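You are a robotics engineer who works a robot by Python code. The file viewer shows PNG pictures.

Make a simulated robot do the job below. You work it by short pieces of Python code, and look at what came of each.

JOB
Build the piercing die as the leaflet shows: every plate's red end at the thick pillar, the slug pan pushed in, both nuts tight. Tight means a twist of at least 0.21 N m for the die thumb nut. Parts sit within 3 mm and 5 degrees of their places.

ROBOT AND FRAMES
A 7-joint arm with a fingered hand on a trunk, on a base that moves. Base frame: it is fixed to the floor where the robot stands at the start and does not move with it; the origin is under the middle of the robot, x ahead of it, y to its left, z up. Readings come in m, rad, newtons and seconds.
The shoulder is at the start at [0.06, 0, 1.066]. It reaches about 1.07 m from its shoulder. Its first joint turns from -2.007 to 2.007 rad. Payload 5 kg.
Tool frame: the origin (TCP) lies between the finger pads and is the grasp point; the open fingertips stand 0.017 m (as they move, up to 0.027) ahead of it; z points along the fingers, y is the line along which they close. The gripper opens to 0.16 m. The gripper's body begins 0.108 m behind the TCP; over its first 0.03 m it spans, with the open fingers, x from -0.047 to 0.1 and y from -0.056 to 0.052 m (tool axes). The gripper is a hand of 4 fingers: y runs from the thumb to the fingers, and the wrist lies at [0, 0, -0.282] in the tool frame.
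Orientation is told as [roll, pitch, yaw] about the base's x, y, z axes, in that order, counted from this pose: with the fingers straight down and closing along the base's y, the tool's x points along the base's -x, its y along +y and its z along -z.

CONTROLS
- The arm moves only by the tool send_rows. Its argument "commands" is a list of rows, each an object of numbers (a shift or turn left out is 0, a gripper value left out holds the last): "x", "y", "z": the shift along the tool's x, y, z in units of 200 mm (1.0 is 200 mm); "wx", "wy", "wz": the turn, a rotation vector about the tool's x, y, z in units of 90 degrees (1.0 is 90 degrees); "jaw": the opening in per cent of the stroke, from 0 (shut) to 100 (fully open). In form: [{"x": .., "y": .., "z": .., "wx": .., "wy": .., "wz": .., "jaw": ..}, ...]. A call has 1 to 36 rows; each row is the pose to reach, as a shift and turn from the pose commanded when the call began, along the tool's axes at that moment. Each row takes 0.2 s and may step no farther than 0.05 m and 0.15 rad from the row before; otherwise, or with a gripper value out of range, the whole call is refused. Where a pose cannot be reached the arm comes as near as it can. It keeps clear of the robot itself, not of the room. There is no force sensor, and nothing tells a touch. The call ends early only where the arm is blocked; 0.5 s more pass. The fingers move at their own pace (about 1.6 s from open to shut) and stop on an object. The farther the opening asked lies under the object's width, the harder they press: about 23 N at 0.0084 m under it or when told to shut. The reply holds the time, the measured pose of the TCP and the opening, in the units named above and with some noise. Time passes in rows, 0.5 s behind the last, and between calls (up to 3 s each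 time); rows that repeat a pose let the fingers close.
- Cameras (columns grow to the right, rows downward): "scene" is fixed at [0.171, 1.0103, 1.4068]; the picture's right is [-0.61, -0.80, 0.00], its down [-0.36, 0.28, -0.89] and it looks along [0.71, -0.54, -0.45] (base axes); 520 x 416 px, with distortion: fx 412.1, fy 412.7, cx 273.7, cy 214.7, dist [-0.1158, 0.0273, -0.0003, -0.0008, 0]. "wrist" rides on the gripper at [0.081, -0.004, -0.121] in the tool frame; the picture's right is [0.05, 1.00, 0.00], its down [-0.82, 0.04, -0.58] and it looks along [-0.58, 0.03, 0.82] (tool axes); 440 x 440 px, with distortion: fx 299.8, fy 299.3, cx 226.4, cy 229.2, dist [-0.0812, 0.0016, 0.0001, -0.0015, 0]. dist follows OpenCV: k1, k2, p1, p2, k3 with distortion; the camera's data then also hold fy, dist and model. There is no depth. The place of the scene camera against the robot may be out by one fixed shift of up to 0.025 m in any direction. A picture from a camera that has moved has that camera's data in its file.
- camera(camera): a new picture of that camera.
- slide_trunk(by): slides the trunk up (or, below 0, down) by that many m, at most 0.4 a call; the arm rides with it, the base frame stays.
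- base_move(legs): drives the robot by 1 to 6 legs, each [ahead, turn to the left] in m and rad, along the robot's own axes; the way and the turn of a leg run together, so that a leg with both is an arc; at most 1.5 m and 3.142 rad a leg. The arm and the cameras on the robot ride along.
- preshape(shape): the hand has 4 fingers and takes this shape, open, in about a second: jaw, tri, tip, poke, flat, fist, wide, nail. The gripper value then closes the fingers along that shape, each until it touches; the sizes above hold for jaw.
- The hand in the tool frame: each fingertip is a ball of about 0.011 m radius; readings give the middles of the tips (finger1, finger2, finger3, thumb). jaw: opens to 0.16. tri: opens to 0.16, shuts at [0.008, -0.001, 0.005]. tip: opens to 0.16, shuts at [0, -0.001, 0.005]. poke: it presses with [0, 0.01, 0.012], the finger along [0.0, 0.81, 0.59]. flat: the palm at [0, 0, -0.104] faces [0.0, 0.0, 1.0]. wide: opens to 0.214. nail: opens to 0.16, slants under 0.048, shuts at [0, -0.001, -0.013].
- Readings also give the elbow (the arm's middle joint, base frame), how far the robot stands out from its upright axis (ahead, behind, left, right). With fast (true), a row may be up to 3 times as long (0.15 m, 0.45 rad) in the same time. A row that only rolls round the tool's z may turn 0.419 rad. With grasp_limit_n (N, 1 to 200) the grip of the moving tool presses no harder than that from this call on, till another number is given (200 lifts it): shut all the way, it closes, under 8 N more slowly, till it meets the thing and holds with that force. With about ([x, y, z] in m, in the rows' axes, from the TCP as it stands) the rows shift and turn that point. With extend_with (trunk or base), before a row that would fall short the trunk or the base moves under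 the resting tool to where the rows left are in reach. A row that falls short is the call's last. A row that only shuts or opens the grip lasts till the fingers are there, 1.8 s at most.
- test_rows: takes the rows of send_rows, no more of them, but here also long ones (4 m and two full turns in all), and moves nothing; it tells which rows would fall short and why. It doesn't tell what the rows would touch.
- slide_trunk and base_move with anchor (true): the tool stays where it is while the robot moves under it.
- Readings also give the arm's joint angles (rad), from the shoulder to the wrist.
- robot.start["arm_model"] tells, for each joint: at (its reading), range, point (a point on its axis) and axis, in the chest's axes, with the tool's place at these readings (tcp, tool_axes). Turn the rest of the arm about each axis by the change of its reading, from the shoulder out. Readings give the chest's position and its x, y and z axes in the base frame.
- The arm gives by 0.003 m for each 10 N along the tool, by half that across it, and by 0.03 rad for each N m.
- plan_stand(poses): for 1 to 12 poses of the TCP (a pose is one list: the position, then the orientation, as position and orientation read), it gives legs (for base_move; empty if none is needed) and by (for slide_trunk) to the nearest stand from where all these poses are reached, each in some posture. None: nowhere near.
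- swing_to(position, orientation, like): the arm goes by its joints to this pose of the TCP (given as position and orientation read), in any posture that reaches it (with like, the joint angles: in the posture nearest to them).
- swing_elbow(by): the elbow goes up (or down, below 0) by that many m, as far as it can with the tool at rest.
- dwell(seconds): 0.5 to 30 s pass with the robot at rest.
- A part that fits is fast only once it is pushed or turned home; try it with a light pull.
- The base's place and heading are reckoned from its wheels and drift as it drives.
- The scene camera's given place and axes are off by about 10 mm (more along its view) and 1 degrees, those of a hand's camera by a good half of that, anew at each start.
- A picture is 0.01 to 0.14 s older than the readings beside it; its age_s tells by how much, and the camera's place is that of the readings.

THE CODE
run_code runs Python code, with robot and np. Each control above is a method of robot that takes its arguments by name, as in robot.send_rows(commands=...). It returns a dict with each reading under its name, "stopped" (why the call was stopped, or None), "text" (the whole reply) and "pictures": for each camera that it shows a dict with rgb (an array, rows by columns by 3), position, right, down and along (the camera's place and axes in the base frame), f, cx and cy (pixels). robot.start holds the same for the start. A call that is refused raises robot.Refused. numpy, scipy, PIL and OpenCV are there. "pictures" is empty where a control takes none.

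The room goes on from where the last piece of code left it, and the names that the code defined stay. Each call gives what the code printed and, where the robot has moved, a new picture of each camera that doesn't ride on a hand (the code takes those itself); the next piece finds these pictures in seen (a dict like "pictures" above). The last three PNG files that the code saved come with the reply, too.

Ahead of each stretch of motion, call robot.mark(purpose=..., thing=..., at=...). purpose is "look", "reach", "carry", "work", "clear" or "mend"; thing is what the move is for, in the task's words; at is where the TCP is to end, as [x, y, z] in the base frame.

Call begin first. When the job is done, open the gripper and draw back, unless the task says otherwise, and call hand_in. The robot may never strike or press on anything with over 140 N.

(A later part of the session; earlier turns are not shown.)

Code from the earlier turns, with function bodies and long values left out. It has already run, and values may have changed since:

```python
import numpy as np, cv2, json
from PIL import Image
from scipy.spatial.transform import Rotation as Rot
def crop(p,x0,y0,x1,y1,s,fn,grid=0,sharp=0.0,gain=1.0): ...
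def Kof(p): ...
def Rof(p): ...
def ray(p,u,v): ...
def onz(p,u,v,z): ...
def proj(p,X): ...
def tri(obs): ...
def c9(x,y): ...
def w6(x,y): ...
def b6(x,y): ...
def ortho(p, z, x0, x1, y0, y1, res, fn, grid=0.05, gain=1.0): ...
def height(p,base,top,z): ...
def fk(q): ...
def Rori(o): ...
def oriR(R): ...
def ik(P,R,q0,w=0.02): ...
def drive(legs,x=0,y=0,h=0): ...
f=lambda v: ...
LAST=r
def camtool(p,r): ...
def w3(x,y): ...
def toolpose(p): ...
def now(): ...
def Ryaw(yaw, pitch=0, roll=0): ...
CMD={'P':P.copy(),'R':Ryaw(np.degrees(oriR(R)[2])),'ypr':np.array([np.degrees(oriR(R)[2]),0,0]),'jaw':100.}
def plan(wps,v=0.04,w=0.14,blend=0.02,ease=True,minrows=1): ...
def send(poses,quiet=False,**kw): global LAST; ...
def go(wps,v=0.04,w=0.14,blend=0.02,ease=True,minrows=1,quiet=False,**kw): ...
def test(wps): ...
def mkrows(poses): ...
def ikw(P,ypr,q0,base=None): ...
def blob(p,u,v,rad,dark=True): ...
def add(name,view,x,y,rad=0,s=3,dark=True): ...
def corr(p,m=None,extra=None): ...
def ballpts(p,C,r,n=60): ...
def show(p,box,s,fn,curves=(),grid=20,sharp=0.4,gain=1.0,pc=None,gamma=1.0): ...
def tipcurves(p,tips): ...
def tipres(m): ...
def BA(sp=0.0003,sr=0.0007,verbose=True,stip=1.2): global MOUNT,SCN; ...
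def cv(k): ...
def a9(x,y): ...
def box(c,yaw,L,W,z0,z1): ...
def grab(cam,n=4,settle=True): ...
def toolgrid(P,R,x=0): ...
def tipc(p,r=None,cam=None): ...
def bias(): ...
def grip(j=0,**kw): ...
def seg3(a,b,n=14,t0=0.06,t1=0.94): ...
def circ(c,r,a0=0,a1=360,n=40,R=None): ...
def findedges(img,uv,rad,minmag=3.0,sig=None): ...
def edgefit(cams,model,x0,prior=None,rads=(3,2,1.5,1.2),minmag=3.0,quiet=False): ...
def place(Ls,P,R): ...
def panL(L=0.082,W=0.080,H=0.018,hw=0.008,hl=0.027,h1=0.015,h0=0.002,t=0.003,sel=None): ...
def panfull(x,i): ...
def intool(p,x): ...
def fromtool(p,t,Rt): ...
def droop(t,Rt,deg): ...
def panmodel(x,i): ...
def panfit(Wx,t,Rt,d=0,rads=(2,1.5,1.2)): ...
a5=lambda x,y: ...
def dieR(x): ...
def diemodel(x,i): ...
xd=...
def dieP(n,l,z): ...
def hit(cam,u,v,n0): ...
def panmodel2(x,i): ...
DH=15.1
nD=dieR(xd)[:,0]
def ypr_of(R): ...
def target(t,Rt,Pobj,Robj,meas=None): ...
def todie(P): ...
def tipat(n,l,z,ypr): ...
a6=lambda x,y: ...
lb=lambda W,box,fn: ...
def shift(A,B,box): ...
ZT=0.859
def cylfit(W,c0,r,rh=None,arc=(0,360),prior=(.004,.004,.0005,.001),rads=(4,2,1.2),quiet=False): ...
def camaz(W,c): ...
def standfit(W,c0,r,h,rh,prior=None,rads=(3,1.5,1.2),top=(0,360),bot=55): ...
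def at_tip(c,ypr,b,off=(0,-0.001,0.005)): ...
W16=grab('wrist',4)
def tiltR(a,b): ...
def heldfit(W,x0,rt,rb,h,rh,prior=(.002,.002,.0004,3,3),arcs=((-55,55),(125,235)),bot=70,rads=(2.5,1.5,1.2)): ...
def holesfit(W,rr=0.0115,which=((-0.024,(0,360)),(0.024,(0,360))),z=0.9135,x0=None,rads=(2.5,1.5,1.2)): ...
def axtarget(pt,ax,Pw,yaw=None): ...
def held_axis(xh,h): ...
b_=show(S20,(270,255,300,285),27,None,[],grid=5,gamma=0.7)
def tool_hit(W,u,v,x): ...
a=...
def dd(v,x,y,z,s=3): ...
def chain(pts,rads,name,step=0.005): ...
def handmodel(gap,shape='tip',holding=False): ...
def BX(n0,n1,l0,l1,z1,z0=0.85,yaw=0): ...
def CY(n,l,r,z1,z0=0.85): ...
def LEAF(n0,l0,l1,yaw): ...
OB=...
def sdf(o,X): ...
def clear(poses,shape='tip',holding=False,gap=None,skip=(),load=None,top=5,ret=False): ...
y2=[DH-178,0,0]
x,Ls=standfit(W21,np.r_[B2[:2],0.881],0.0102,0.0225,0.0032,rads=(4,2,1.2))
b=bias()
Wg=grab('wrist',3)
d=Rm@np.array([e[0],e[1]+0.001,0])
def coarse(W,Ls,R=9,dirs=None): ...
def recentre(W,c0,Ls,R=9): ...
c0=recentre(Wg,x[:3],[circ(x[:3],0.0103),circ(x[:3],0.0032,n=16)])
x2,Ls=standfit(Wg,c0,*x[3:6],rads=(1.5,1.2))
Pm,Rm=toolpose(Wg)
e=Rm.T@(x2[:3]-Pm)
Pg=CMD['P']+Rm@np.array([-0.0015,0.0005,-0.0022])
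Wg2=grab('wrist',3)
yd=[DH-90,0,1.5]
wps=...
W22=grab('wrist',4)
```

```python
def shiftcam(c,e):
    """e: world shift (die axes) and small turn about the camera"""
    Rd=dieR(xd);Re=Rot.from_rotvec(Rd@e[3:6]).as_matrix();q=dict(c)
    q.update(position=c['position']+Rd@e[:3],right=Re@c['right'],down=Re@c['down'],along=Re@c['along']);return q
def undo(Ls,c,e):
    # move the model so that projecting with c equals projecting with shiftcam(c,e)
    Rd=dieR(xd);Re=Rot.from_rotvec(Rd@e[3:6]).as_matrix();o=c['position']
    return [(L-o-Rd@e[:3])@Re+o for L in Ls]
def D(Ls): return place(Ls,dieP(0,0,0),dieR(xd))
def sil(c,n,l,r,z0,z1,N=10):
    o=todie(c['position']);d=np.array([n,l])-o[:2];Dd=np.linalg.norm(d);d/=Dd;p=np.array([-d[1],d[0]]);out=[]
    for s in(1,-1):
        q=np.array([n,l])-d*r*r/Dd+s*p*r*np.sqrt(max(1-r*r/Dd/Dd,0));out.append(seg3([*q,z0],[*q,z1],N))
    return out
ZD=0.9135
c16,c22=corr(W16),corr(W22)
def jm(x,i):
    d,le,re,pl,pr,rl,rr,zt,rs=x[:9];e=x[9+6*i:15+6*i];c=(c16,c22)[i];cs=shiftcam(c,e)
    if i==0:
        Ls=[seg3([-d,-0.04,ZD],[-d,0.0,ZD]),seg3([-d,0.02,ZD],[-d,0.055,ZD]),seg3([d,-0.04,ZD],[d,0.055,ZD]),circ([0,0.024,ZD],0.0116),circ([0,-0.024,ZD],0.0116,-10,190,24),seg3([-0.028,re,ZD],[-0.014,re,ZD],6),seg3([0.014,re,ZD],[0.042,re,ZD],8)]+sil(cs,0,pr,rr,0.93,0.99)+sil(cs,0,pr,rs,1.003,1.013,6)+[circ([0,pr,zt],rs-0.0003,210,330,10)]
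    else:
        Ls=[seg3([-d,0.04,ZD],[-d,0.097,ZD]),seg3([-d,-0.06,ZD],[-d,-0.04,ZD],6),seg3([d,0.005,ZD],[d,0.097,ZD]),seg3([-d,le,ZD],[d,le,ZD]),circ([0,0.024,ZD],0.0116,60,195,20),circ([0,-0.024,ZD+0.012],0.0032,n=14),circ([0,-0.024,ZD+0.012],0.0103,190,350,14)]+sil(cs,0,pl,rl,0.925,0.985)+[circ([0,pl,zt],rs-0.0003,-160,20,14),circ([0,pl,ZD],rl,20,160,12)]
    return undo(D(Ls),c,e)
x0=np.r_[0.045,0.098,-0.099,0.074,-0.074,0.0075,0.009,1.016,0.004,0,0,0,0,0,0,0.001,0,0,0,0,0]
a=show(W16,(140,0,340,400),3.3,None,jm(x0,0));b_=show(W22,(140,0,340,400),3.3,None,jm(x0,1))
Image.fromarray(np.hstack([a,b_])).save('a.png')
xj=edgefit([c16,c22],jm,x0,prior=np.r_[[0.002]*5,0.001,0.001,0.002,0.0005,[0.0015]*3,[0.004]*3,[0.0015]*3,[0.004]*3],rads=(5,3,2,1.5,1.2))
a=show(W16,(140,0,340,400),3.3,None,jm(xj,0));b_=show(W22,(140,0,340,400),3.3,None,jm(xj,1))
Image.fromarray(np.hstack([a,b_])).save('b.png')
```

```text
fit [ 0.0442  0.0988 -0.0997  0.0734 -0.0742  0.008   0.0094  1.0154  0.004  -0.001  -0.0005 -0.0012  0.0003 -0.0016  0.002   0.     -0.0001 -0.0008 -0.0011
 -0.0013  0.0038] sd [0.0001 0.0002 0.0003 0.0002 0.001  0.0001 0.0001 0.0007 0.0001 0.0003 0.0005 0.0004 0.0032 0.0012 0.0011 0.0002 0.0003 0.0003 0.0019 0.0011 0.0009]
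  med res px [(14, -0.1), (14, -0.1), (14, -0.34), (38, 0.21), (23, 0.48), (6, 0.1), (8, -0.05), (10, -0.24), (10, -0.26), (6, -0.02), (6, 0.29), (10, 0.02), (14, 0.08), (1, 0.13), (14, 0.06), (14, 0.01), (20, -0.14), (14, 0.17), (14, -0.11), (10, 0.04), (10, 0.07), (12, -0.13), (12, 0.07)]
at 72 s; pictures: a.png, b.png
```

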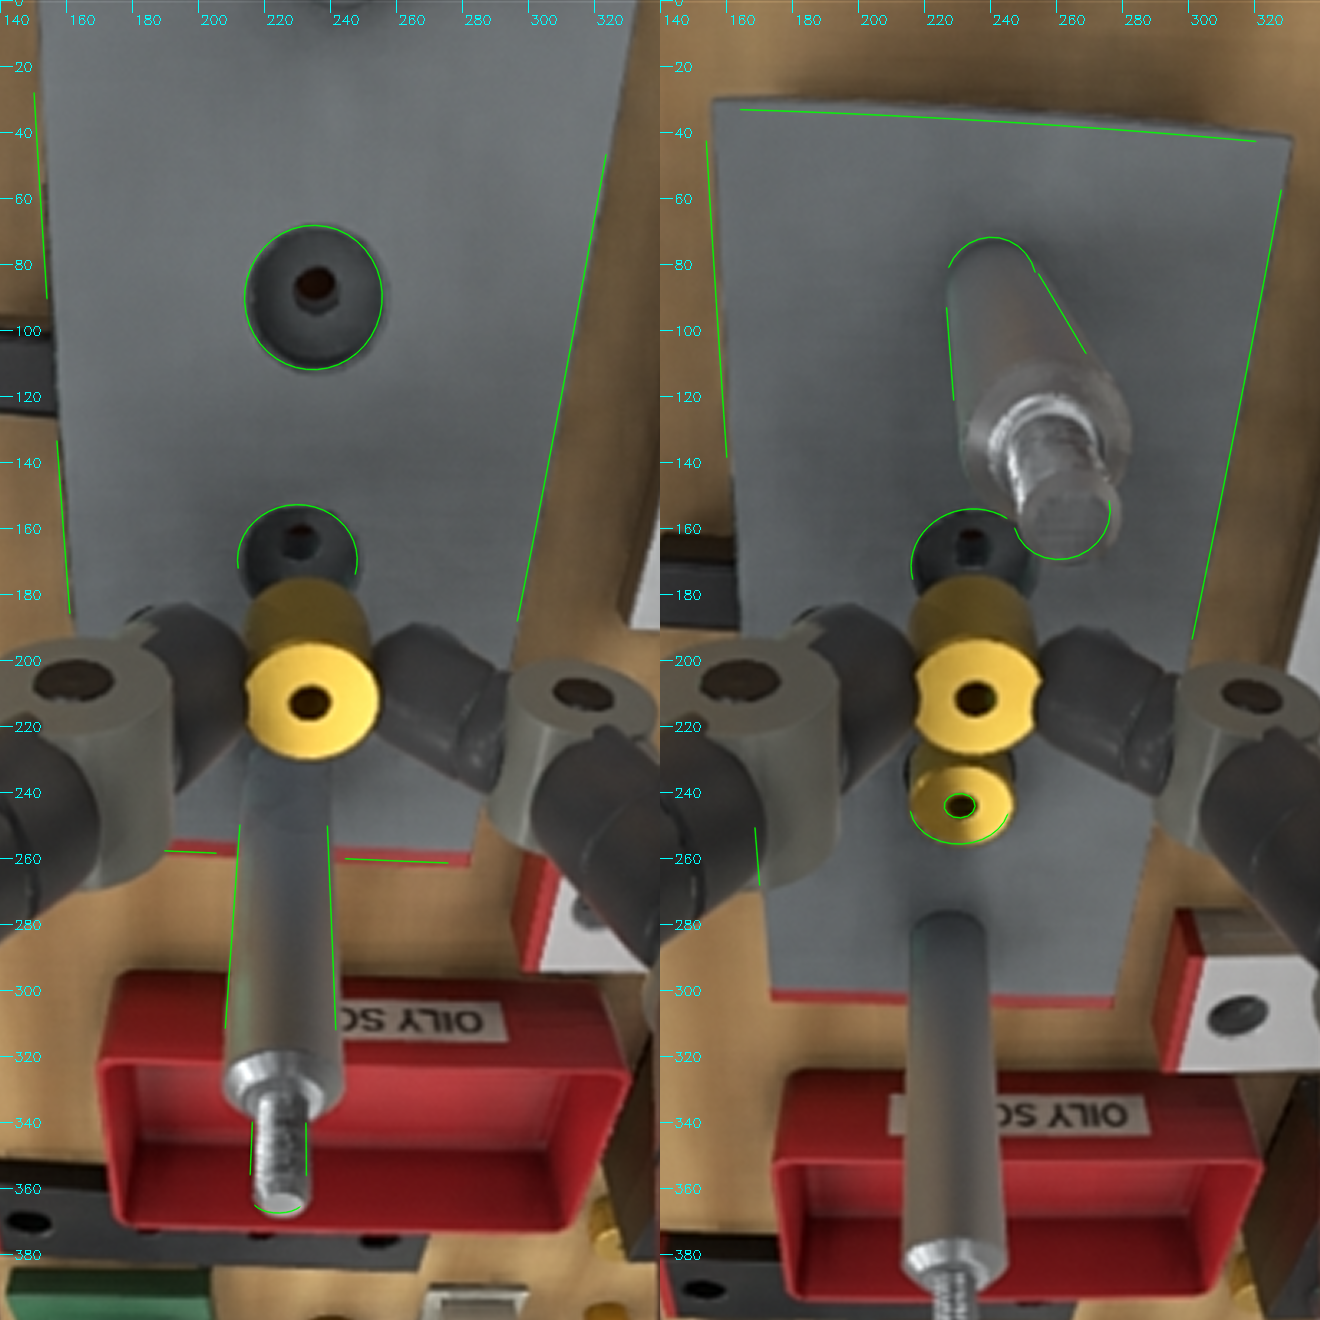

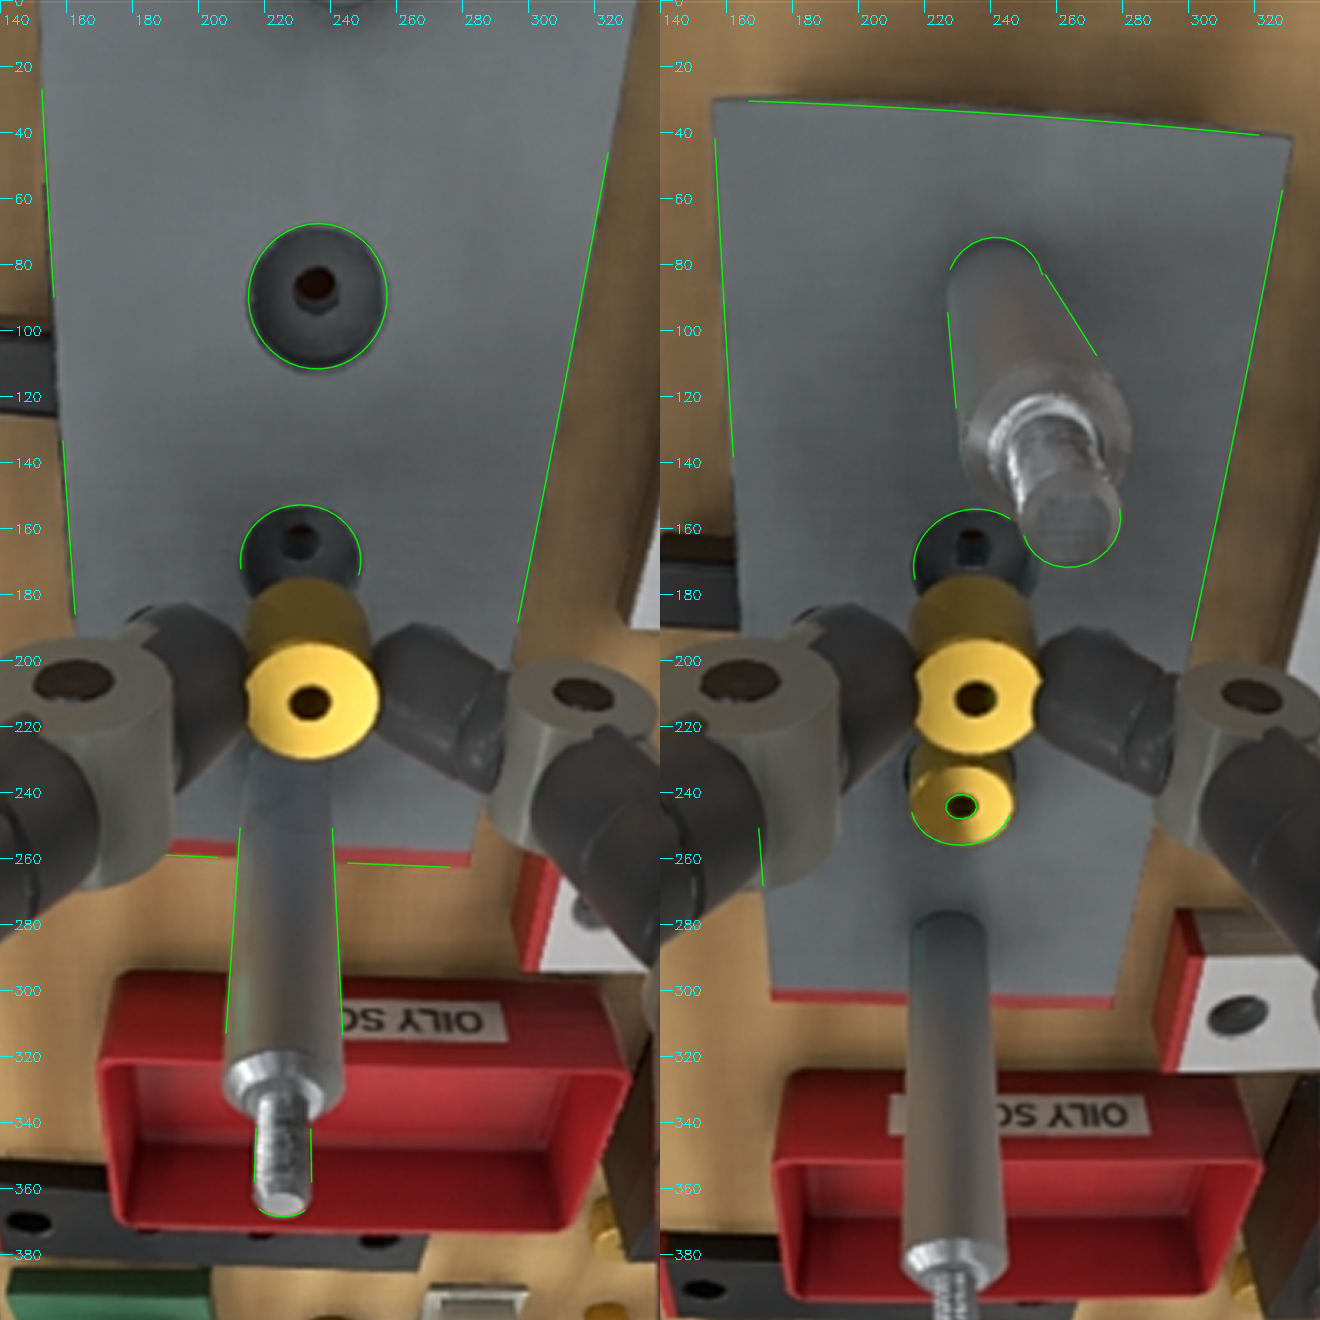

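```python
DD,PL,RL,RR_,ZTIP=0.0442,0.0738,0.008,0.0094,1.0155
def locate(W,fn,e0=None,rads=(4,2.5,1.5,1.2),prior=None,quiet=False):
    c=corr(W)
    m=lambda e,i: undo(D(fn(shiftcam(c,e))),c,e)
    e=edgefit([c],m,np.zeros(6) if e0 is None else e0,prior=[0.0015]*3+[0.004]*3 if prior is None else prior,rads=rads,quiet=quiet)
    cs=shiftcam(c,e);P,R=toolpose(W);Re=Rot.from_rotvec(dieR(xd)@e[3:]).as_matrix()
    return cs['position']+Re@(P-c['position']),Re@R,cs,m(e,0)
def m22(cs): return [seg3([-DD,0.04,ZD],[-DD,0.097,ZD]),seg3([DD,0.035,ZD],[DD,0.097,ZD]),seg3([-DD,0.0988,ZD],[DD,0.0988,ZD]),circ([0,-0.024,ZD+0.012],0.0032,n=14),circ([0,-0.024,ZD+0.012],0.0103,200,340,14)]+sil(cs,0,PL,RL,0.925,0.985)+[circ([0,PL,ZD],RL,20,160,12),circ([0,-PL,ZD],RR_,30,150,12)]+sil(cs,0,-PL,RR_,0.925,0.985)
def move_held(pt,ax,Pw,Pm,Rm):
    a=Rm@ax;c=np.cross(a,[0,0,-1.]);Rn=Rot.from_rotvec(c/np.linalg.norm(c)*np.arcsin(np.linalg.norm(c))).as_matrix()@Rm
    return np.array(Pw)-Rn@pt-(Pm-CMD['P']),ypr_of(Rn@Rm.T@CMD['R'])
Pm,Rm,cs,Ld=locate(W22,m22)
xh,Lh=heldfit(W22,[0.0,0.001,0.002,1.8,0],0.0102,0.0108,0.0215,0.0032,prior=(.002,.002,.002,3,3),arcs=((-45,45),(135,225)))
xh,Lh=heldfit(W22,np.r_[xh[0]-0.0007,xh[1],xh[2]+0.001,xh[3:]],0.0102,0.0108,0.0215,0.0032,prior=(.002,.002,.0001,3,3),arcs=((-45,45),(135,225)))
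pt,ax=held_axis(xh,0.0215);print('bottom',todie(Pm+Rm@pt),'tcp-cmd',(Pm-CMD['P'])*1000)
P,ypr=move_held(pt,ax,dieP(0,0.024,ZD+0.004),Pm,Rm)
go([(P,ypr,0)],v=0.009)
W23=grab('wrist',4)
Pm,Rm,cs,Ld=locate(W23,m22);print('bottom',todie(Pm+Rm@pt),'tcp-cmd',(Pm-CMD['P'])*1000,Rm@ax)
show(W23,(120,0,360,330),4,'a.png',Ld+heldfit(W23,xh,0.0102,0.0108,0.0215,0.0032,prior=(.002,.002,.0001,3,3),arcs=((-45,45),(135,225)))[1],gamma=0.8)
```

```text
fit [ 0.0003  0.0003 -0.0009 -0.0025 -0.0001  0.0022] sd [0.0002 0.0002 0.0002 0.0013 0.0011 0.0005]
  med res px [(14, 0.15), (14, 0.05), (14, 0.28), (14, 0.23), (14, 0.07), (10, -0.25), (10, 0.16), (12, 0.6), (12, 0.17), (9, 0.09), (10, -0.27)]
fit [ 0.0009  0.0012  0.0013  1.5129 -0.0728] sd [0.0002 0.     0.0003 0.2402 0.1908]
  med res px [(16, 0.04), (16, 0.0), (22, -0.02), (16, -0.09)]
fit [ 0.0008  0.0012  0.0015  1.5199 -0.0364] sd [0.0002 0.     0.0003 0.2413 0.1932]
  med res px [(16, 0.07), (16, 0.04), (22, 0.0), (16, -0.09)]
bottom [-0.0015  0.0223  0.9365] tcp-cmd [-1.8976 -3.1253 -2.5749]
t 72.7 cmd [0.6951 0.6262 0.943 ] [-74.9003   0.1738   1.6675] | err mm [ 1.5 -0.9 -2.5] rot mrad [ 1.5  0.6 -1.2] gap 0.0181
   q [-0.216, 0.545, 0.337, 1.854, -0.508, 0.888, 0.459] tips [[0.0295, 0.0961, 0.0047], [-0.0001, 0.018, 0.0057], [-0.0297, 0.0949, 0.0048], [-0.0006, -0.02, 0.0033]] read-cam [ 0.6 -1.1  2. ]
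fit [-0.0022 -0.0003  0.0002 -0.0013  0.0006  0.001 ] sd [0.0001 0.0002 0.0002 0.0013 0.0009 0.0004]
  med res px [(13, 0.12), (14, 0.05), (14, 0.22), (14, 0.26), (14, 0.14), (10, -0.22), (10, 0.18), (11, 0.37), (12, 0.34), (10, 0.21), (10, -0.18)]
bottom [0.0017 0.0247 0.9178] tcp-cmd [-0.4867 -1.9099 -2.2283] [ 0.0026 -0.0028 -1.    ]
fit [ 0.0007  0.0011  0.0015  1.8674 -0.1051] sd [0.0001 0.0001 0.0001 0.4302 0.3851]
  med res px [(12, 0.02), (16, -0.05), (11, -0.07), (16, -0.08)]
at 73 s; pictures: scene, a.png
```

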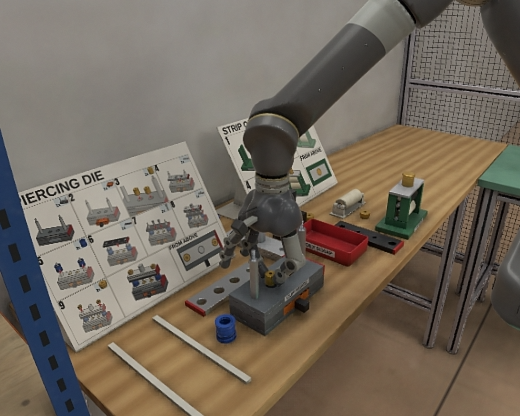

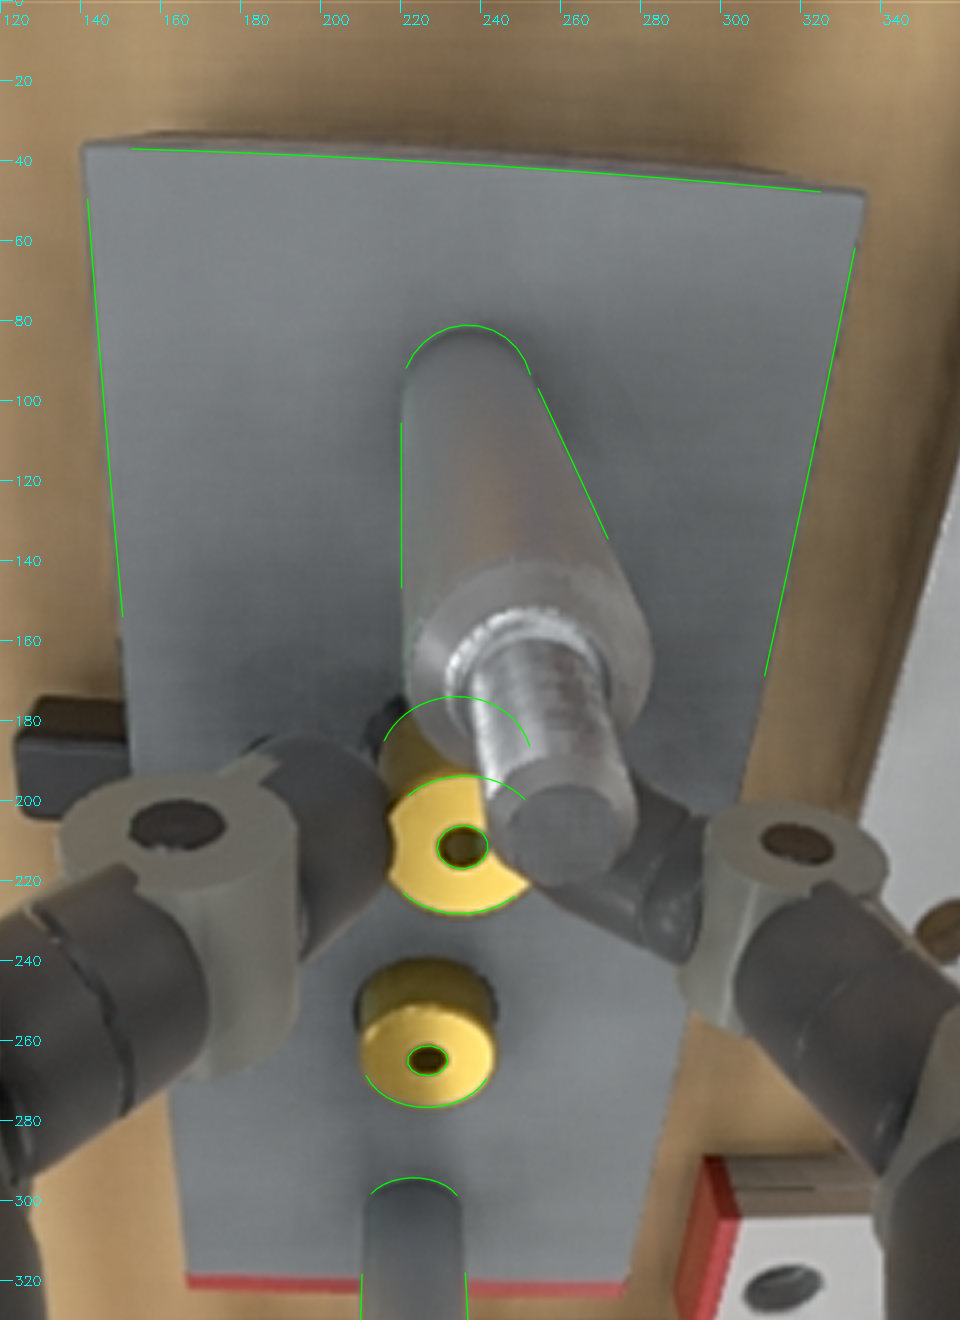

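```python
P,ypr=move_held(pt,ax,dieP(0,0.024,ZD+0.002),Pm,Rm)
go([(P,CMD['ypr'],0)],v=0.002)
W24=grab('wrist',4)
Pm,Rm,cs,Ld=locate(W24,m22,quiet=True);e=todie(Pm+Rm@pt);print('bottom',e,'tcp-cmd',(Pm-CMD['P'])*1000,Rm@ax)
if np.hypot(e[0],e[1]-0.024)<0.0009:
    P,ypr=move_held(pt,ax,dieP(0,0.024,ZD-0.0035),Pm,Rm)
    go([(P,CMD['ypr'],0)],v=0.0025)
    W24=grab('wrist',4)
    Pm,Rm,cs,Ld=locate(W24,m22,quiet=True);e=todie(Pm+Rm@pt);print('bottom',e,'tcp-cmd',(Pm-CMD['P'])*1000,Rm@ax)
S24=grab('scene',4,False)
a=show(W24,(170,140,300,290),6,None,[],gamma=0.7);b_=show(S24,(255,255,295,295),22.5,None,[],grid=5,gamma=0.7)
Image.fromarray(np.hstack([a,b_])).save('a.png')
```

```text
t 73.7 cmd [0.6937 0.625  0.9407] [-74.9003   0.1738   1.6675] | err mm [-0.6 -0.2 -0.6] rot mrad [ 0.4 -1.1 -3.9] gap 0.0181
   q [-0.218, 0.545, 0.335, 1.862, -0.506, 0.878, 0.464] tips [[0.0295, 0.0961, 0.0047], [-0.0001, 0.018, 0.0057], [-0.0297, 0.0949, 0.0048], [-0.0006, -0.02, 0.0033]] read-cam [ 0.1 -0.1  1.2]
bottom [-0.0005  0.0245  0.9157] tcp-cmd [-1.2139 -1.5784 -1.9851] [ 0.0036 -0.0012 -1.    ]
t 74.7 cmd [0.6944 0.6247 0.9349] [-74.9003   0.1738   1.6675] | err mm [-0.2 -2.  -0.8] rot mrad [ 0.4  0.3 -2.9] gap 0.0181
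   q [-0.216, 0.553, 0.333, 1.864, -0.506, 0.866, 0.468] tips [[0.0295, 0.0961, 0.0047], [-0.0001, 0.018, 0.0057], [-0.0297, 0.0949, 0.0048], [-0.0006, -0.02, 0.0033]] read-cam [1.5 0.2 1.8]
bottom [0.0001 0.0232 0.9106] tcp-cmd [-1.0014 -2.3029 -1.3379] [ 0.0026 -0.002  -1.    ]
at 75 s; pictures: scene, a.png
```

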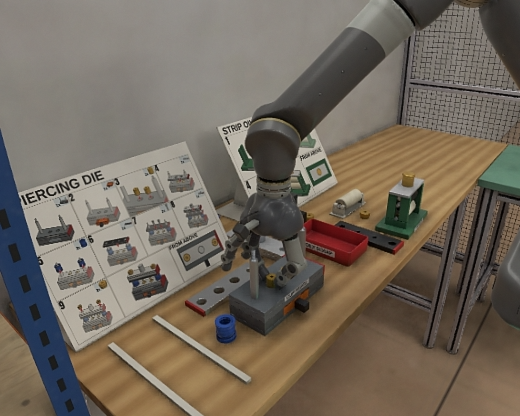

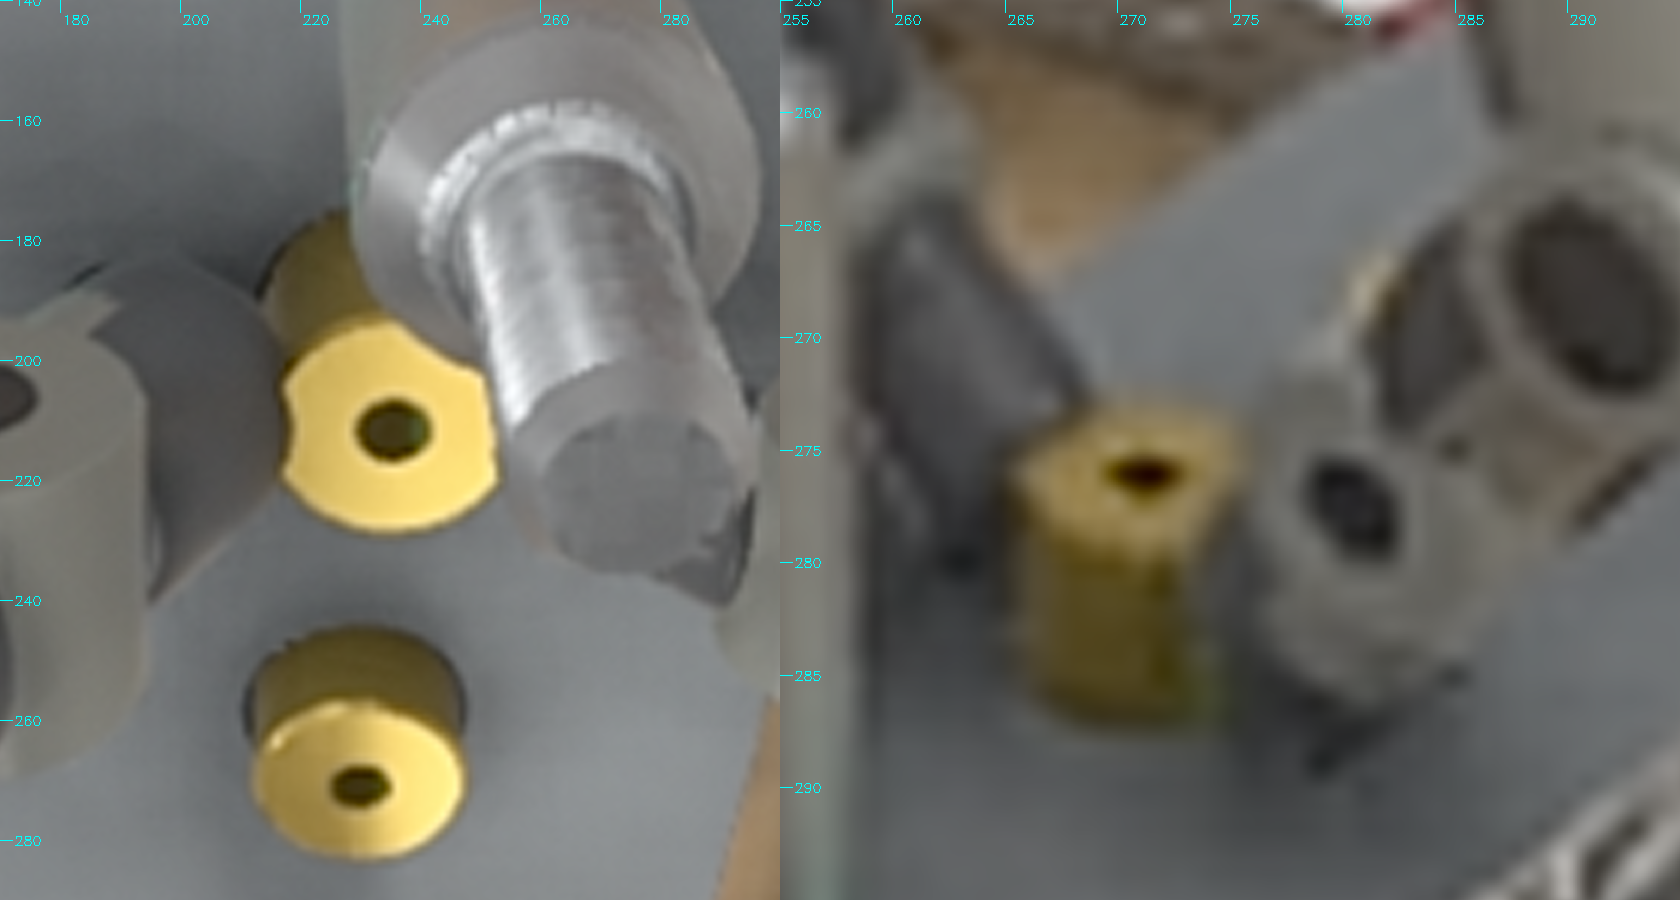

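```python
robot.mark(purpose='clear',thing='die button',at=list(dieP(0.04,0.03,1.055)))
P2=CMD['P'].copy();y=CMD['ypr'].copy()
poses=[(P2,y,20),(P2+[0,0,0.001],y,20),(P2+[0,0,0.003],y,20)]
send(poses)
W25=grab('wrist',3);S25=grab('scene',4,False)
a=show(W25,(170,140,300,290),6,None,[],gamma=0.7);b_=show(S25,(255,255,295,295),22.5,None,[],grid=5,gamma=0.7)
Image.fromarray(np.hstack([a,b_])).save('a.png')
e16=xj[9:15];cs16=shiftcam(c16,e16);cs22=shiftcam(c22,xj[15:21])
def plateL(x,w,t,ho=(0.0125,0.009,0.0105),z0=ZT):
    R=Rot.from_euler('z',x[2],degrees=True).as_matrix();return R,np.array([x[0],x[1],0])
def sm(x,i):
    n,l,a,w,zt,e,r1,r2=x;R=Rot.from_euler('z',a,degrees=True).as_matrix()
    if i==0: Ls=[seg3([-w,-0.09,zt],[-w,0.03,zt],20),seg3([w,-0.09,zt],[w,-0.045,zt],8),seg3([-w,e,zt],[w,e,zt]),circ([0,-0.024,zt],r1),circ([0,0.024,zt],r1),circ([0,-PL,zt],r2)]
    else: Ls=[seg3([-w,-0.05,zt],[-w,0.08,zt],20),circ([0,-PL,zt],r2),circ([0,-0.024,zt],r1,90,270,16),seg3([-0.01,e,zt],[w-0.005,e,zt],8)]
    return D(place(Ls,np.array([n,l,0]),R))
xs=edgefit([cs16,cs22],sm,[0.114,0.038,0,0.0275,0.869,-0.095,0.0122,0.009],prior=[.003,.003,1,.002,.002,.003,.002,.002],rads=(4,2,1.5,1.2))
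a=show(W16,(310,0,440,210),6,None,sm(xs,0),pc=cs16);b_=show(W22,(310,40,440,250),6,None,sm(xs,1),pc=cs22)
Image.fromarray(np.hstack([a,b_])).save('b.png')
```

```text
t 76.5 cmd [0.6944 0.6247 0.9379] [-74.9003   0.1738   1.6675] | err mm [-0.1 -2.2 -2. ] rot mrad [ 0.5 -0.8 -2.5] gap 0.0311
   q [-0.216, 0.548, 0.333, 1.866, -0.506, 0.869, 0.466] tips [[0.0299, 0.1236, -0.0143], [-0.0005, 0.026, 0.0062], [-0.0298, 0.1239, -0.0144], [0.0007, -0.0293, 0.0048]] read-cam [ 0.9 -1.   1.4]
fit [ 0.1129  0.038   0.0881  0.0274  0.868  -0.0949  0.0116  0.0085] sd [0.0001 0.0001 0.0403 0.0001 0.0002 0.0001 0.     0.0001]
  med res px [(20, -0.12), (8, -0.88), (14, 0.01), (34, 0.11), (36, 0.01), (38, -0.0), (20, 0.05), (40, 0.07), (16, -0.02), (5, 0.0)]
at 77 s; pictures: scene, a.png, b.png
```

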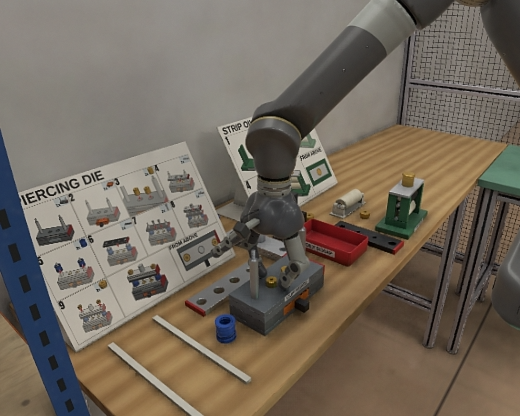

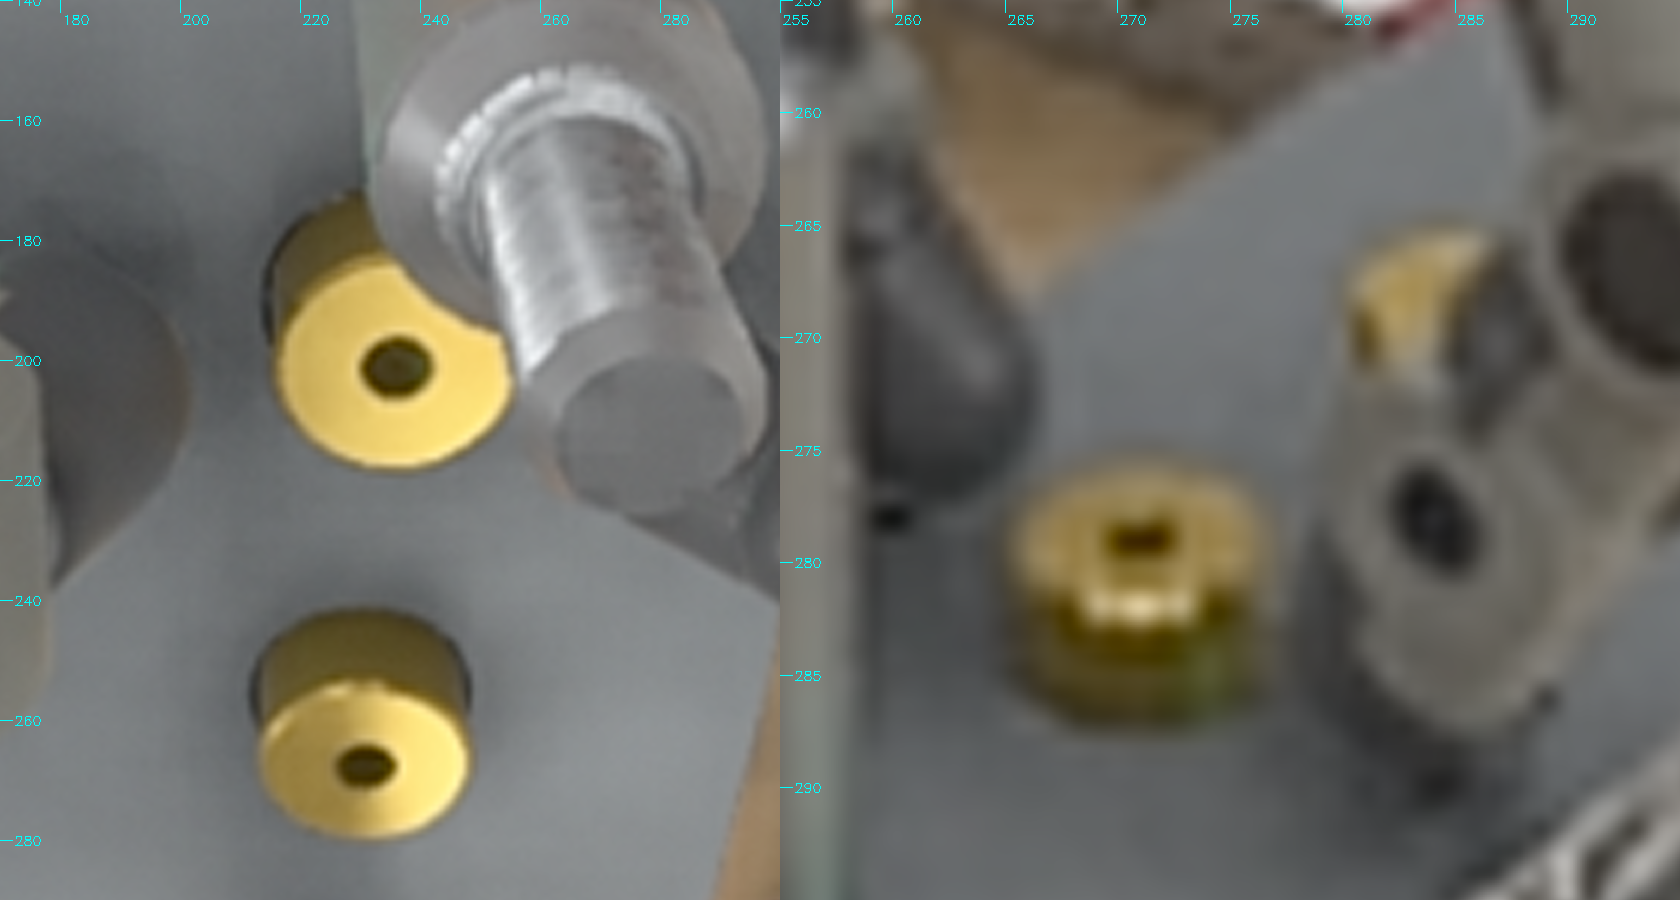

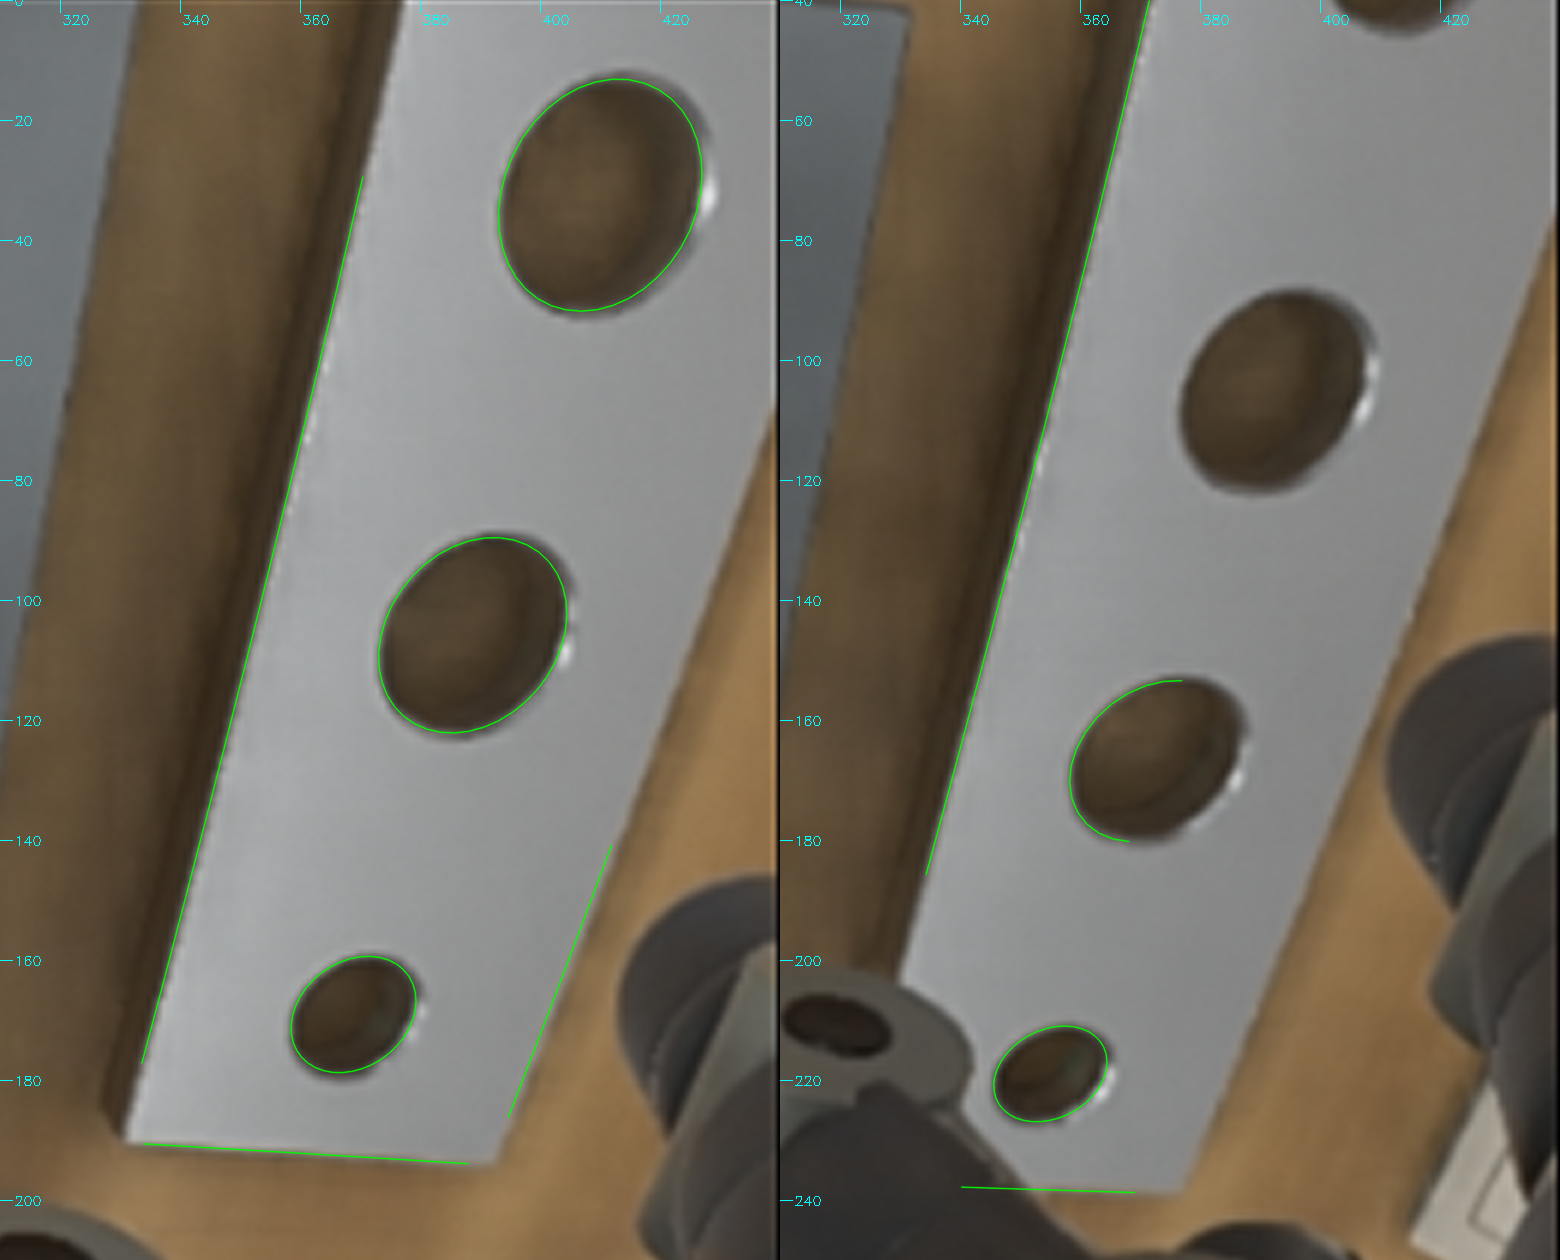

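```python
OB['butL']=CY(0,0.024,0.011,0.9255);OB['die']=BX(-0.0442,0.0442,-0.0997,0.0988,0.9135);OB['strip']=BX(0.0853,0.1413,-0.057,0.133,0.868)
ys=[DH-90,0,0]
for g,n in((0.070,0.1185),(0.074,0.1205),(0.078,0.1225),(0.082,0.1245)): clear([(dieP(n,0.038,0.8775),ys,0)],'jaw',gap=g,skip=('bench',),top=3)
test([(dieP(0.03,0.03,1.06),ys,20),(dieP(0.12,0.038,1.0),ys,46),(dieP(0.12,0.038,0.878),ys,46),(dieP(0.09,0.038,1.07),ys,0),(dieP(0.0,0.0,1.07),[DH+90],0),(dieP(0.0,0.0,0.932),[DH+90],0)])
go([(dieP(0,0.024,1.0),ys,20),(dieP(0.03,0.03,1.055),ys,20)],v=0.04,blend=0.02)
robot.mark(purpose='reach',thing='stripper plate',at=list(dieP(0.121,0.038,0.878)))
r=robot.preshape(shape='jaw');LAST=r;CMD['jaw']=100.;print(r['text'])
W26=grab('wrist',4);S26=grab('scene',3,False)
wps=[(dieP(0.095,0.038,1.04),ys,47),(dieP(0.122,0.038,0.97),ys,47),(dieP(0.122,0.038,0.925),ys,47)]
clear(plan(wps,0.01,0.05,0.03),'jaw')
show(W26,(0,0,440,440),3,'a.png')
```

```text
clear: [('die', -3, 'thumb', 0), ('strip', 3, 'thumb', 0), ('leaf1', 11, 'f2', 0)] rows 1
clear: [('die', -2, 'thumb', 0), ('strip', 3, 'thumb', 0), ('leaf1', 8, 'f1', 0)] rows 1
clear: [('die', -1, 'thumb', 0), ('strip', 3, 'thumb', 0), ('leaf1', 6, 'f2', 0)] rows 1
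clear: [('die', 0, 'thumb', 0), ('strip', 3, 'thumb', 0), ('leaf1', 3, 'f1', 0)] rows 1
every row is in reach
fingertips at the last pose, as now bent (base frame): [[0.59, 0.539, 0.946], [0.676, 0.593, 0.926], [0.574, 0.597, 0.946], [0.729, 0.608, 0.927]]
t 78.1 cmd [0.7216 0.6377 1.055 ] [-74.9   0.    0. ] | err mm [-0.2 -1.7 -1.6] rot mrad [-4.2 -0.2 -3.9] gap 0.031
   q [-0.192, 0.466, 0.354, 1.642, -0.531, 1.255, 0.243] tips [[0.0305, 0.1243, -0.0151], [-0.0003, 0.0268, 0.0061], [-0.0303, 0.1248, -0.0151], [0.0007, -0.0293, 0.0048]] read-cam [ 1.6 -0.9  1.8]
t: 79.0
position: [0.7228, 0.6349, 1.055]
orientation: [0.0, -0.004, -1.311]
finger_gap: 0.1595
shape: jaw
fingertips: [[0.03, 0.0925, 0.0061], [0.0, 0.0874, 0.0082], [-0.0295, 0.0915, 0.0056], [-0.0004, -0.0903, 0.0068]]
joint angles: [-0.192, 0.466, 0.354, 1.642, -0.531, 1.255, 0.243]
elbow: [0.4779, 0.37, 1.4945]
trunk travel left (down, up): [-0.774, 0.216]
robot x, y, heading: [0.2391, 0.2499, 0.243]
stands out: [0.669, 0.302, 0.358, 0.345]
chest position: [0.2404, 0.2527, 1.1649]
chest axes: [[0.9688, 0.2478, -0.0001], [-0.2478, 0.9688, -0.0001], [0.0, 0.0001, 1.0]]
clear: [('die', 15, 'thumb', 19), ('pilL', 27, 'thumb', 4), ('leaf1', 30, 'f2', 19), ('strip', 42, 'thumb', 19), ('butL', 45, 'thumb', 19)] rows 20
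at 79 s; pictures: scene, a.png
```

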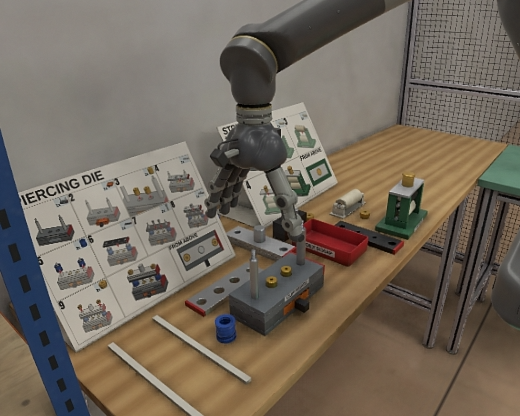

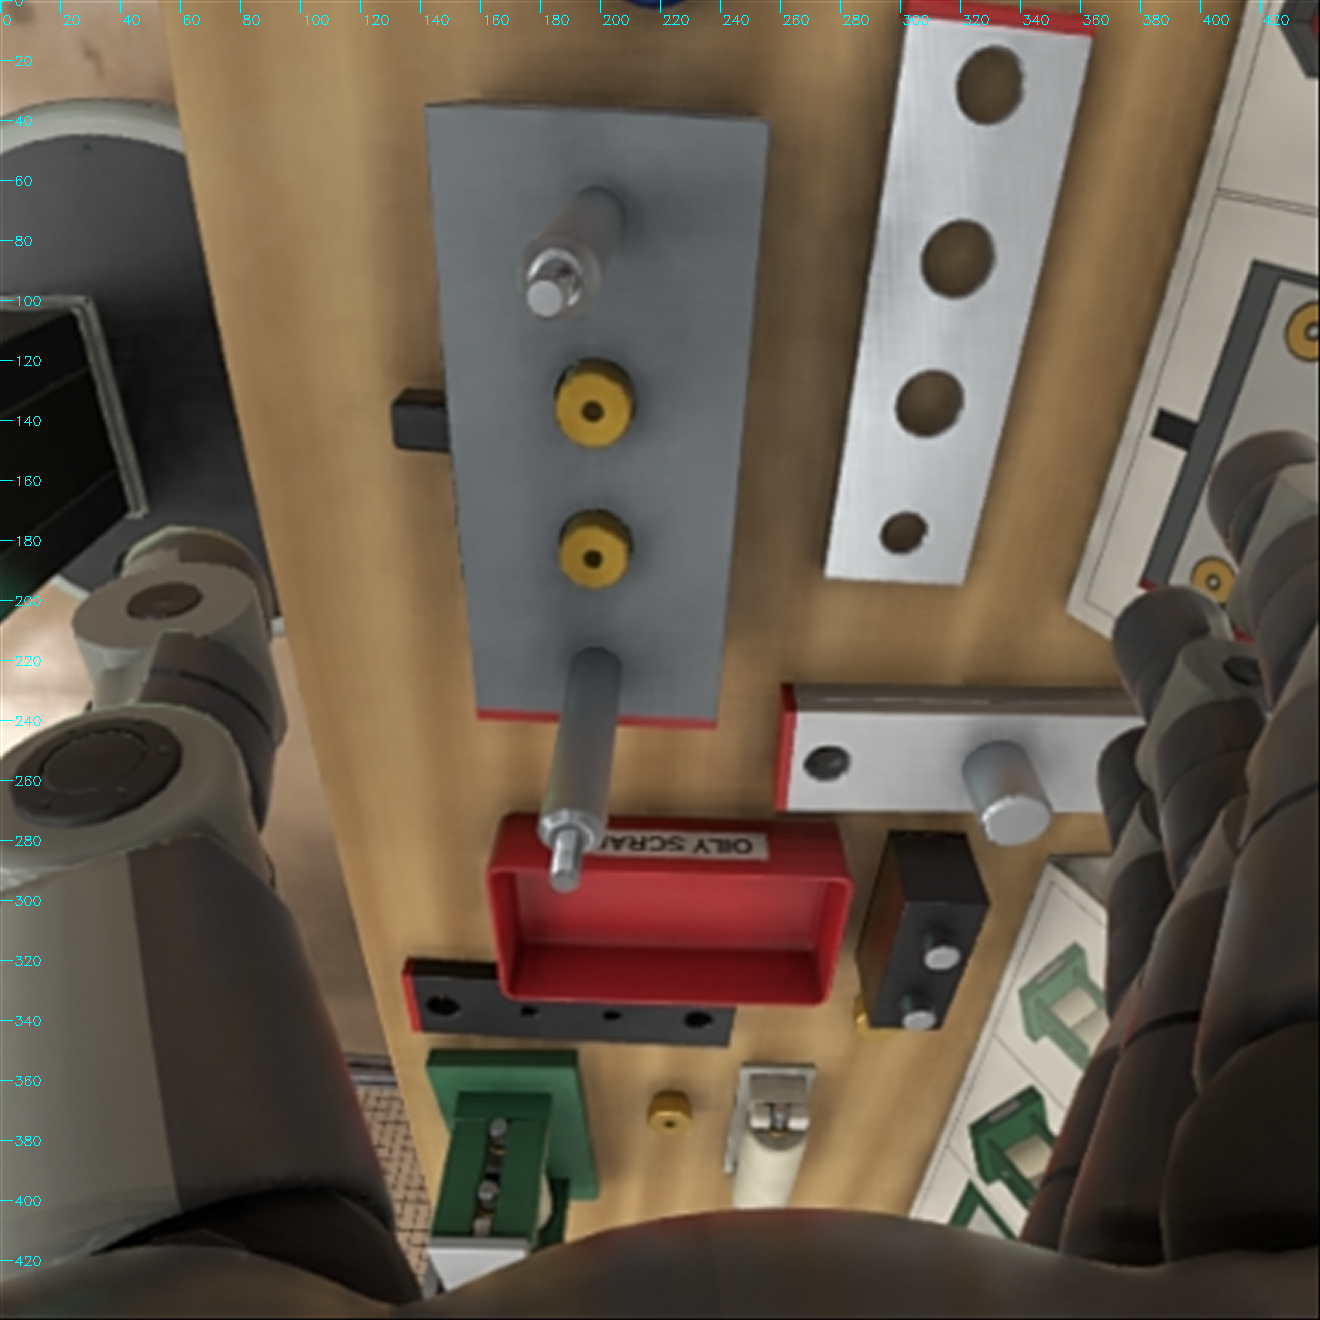

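```python
B0=np.array([-0.0005,-0.0018,-0.0015])   # usual true-minus-commanded offset near the die
wps=[(dieP(0.10,0.036,1.035)-B0,ys,49),(dieP(0.1235,0.038,0.975)-B0,ys,49),(dieP(0.1235,0.038,0.906)-B0,ys,49)]
pl=plan(wps,0.02,0.1,0.03);pl=[(a,b,49.) for a,b,c in pl]
send(pl)
W27=grab('wrist',4);S27=grab('scene',4,False)
def stripL(n=0.1133,l=0.038,zt=0.868): return [L+[n,l,0] for L in [seg3([-0.0277,0.025,zt],[-0.0277,0.085,zt]),seg3([0.0277,0.06,zt],[0.0277,0.085,zt],6),circ([0,-0.024,zt],0.0117),circ([0,0.024,zt],0.0117),circ([0,PL,zt],0.0102),circ([0,-PL,zt],0.0086),seg3([-0.025,-0.095,zt],[0.025,-0.095,zt])]]
Pm,Rm,cs,Ld=locate(W27,lambda cs:stripL()+[seg3([DD,0.06,ZD],[DD,0.095,ZD],8)])
print('tcp',todie(Pm),'tcp-cmd',(Pm-CMD['P'])*1000,ypr_of(Rm))
show(W27,(0,0,440,440),3,'a.png',Ld+tipc(W27))
show(S27,(180,190,320,320),9,'b.png',gamma=0.8)
```

```text
t 81.9 cmd [0.8102 0.6716 0.9075] [-74.9   0.    0. ] | err mm [ 0.9  0.4 -2.1] rot mrad [-5.5 -0.  -2.8] gap 0.0781
   q [-0.22, 0.866, 0.312, 1.368, -0.599, 1.119, 0.286] tips [[0.0295, 0.0498, 0.0059], [-0.0005, 0.0482, 0.0075], [-0.0302, 0.0509, 0.0063], [-0.0004, -0.052, 0.0039]] read-cam [ 0.2 -0.6  2.6]
fit [-0.0022  0.0007 -0.0017 -0.0072 -0.001   0.0048] sd [0.0006 0.0003 0.0003 0.0018 0.0034 0.0007]
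  med res px [(14, 0.25), (6, 1.82), (36, -0.61), (35, -0.31), (35, 0.07), (36, -0.14), (14, 0.09), None]
tcp [0.1238 0.0395 0.9043] tcp-cmd [-0.643  -0.2617 -3.2015] [-74.7845   0.717   -0.0213]
at 82 s; pictures: scene, a.png, b.png
```

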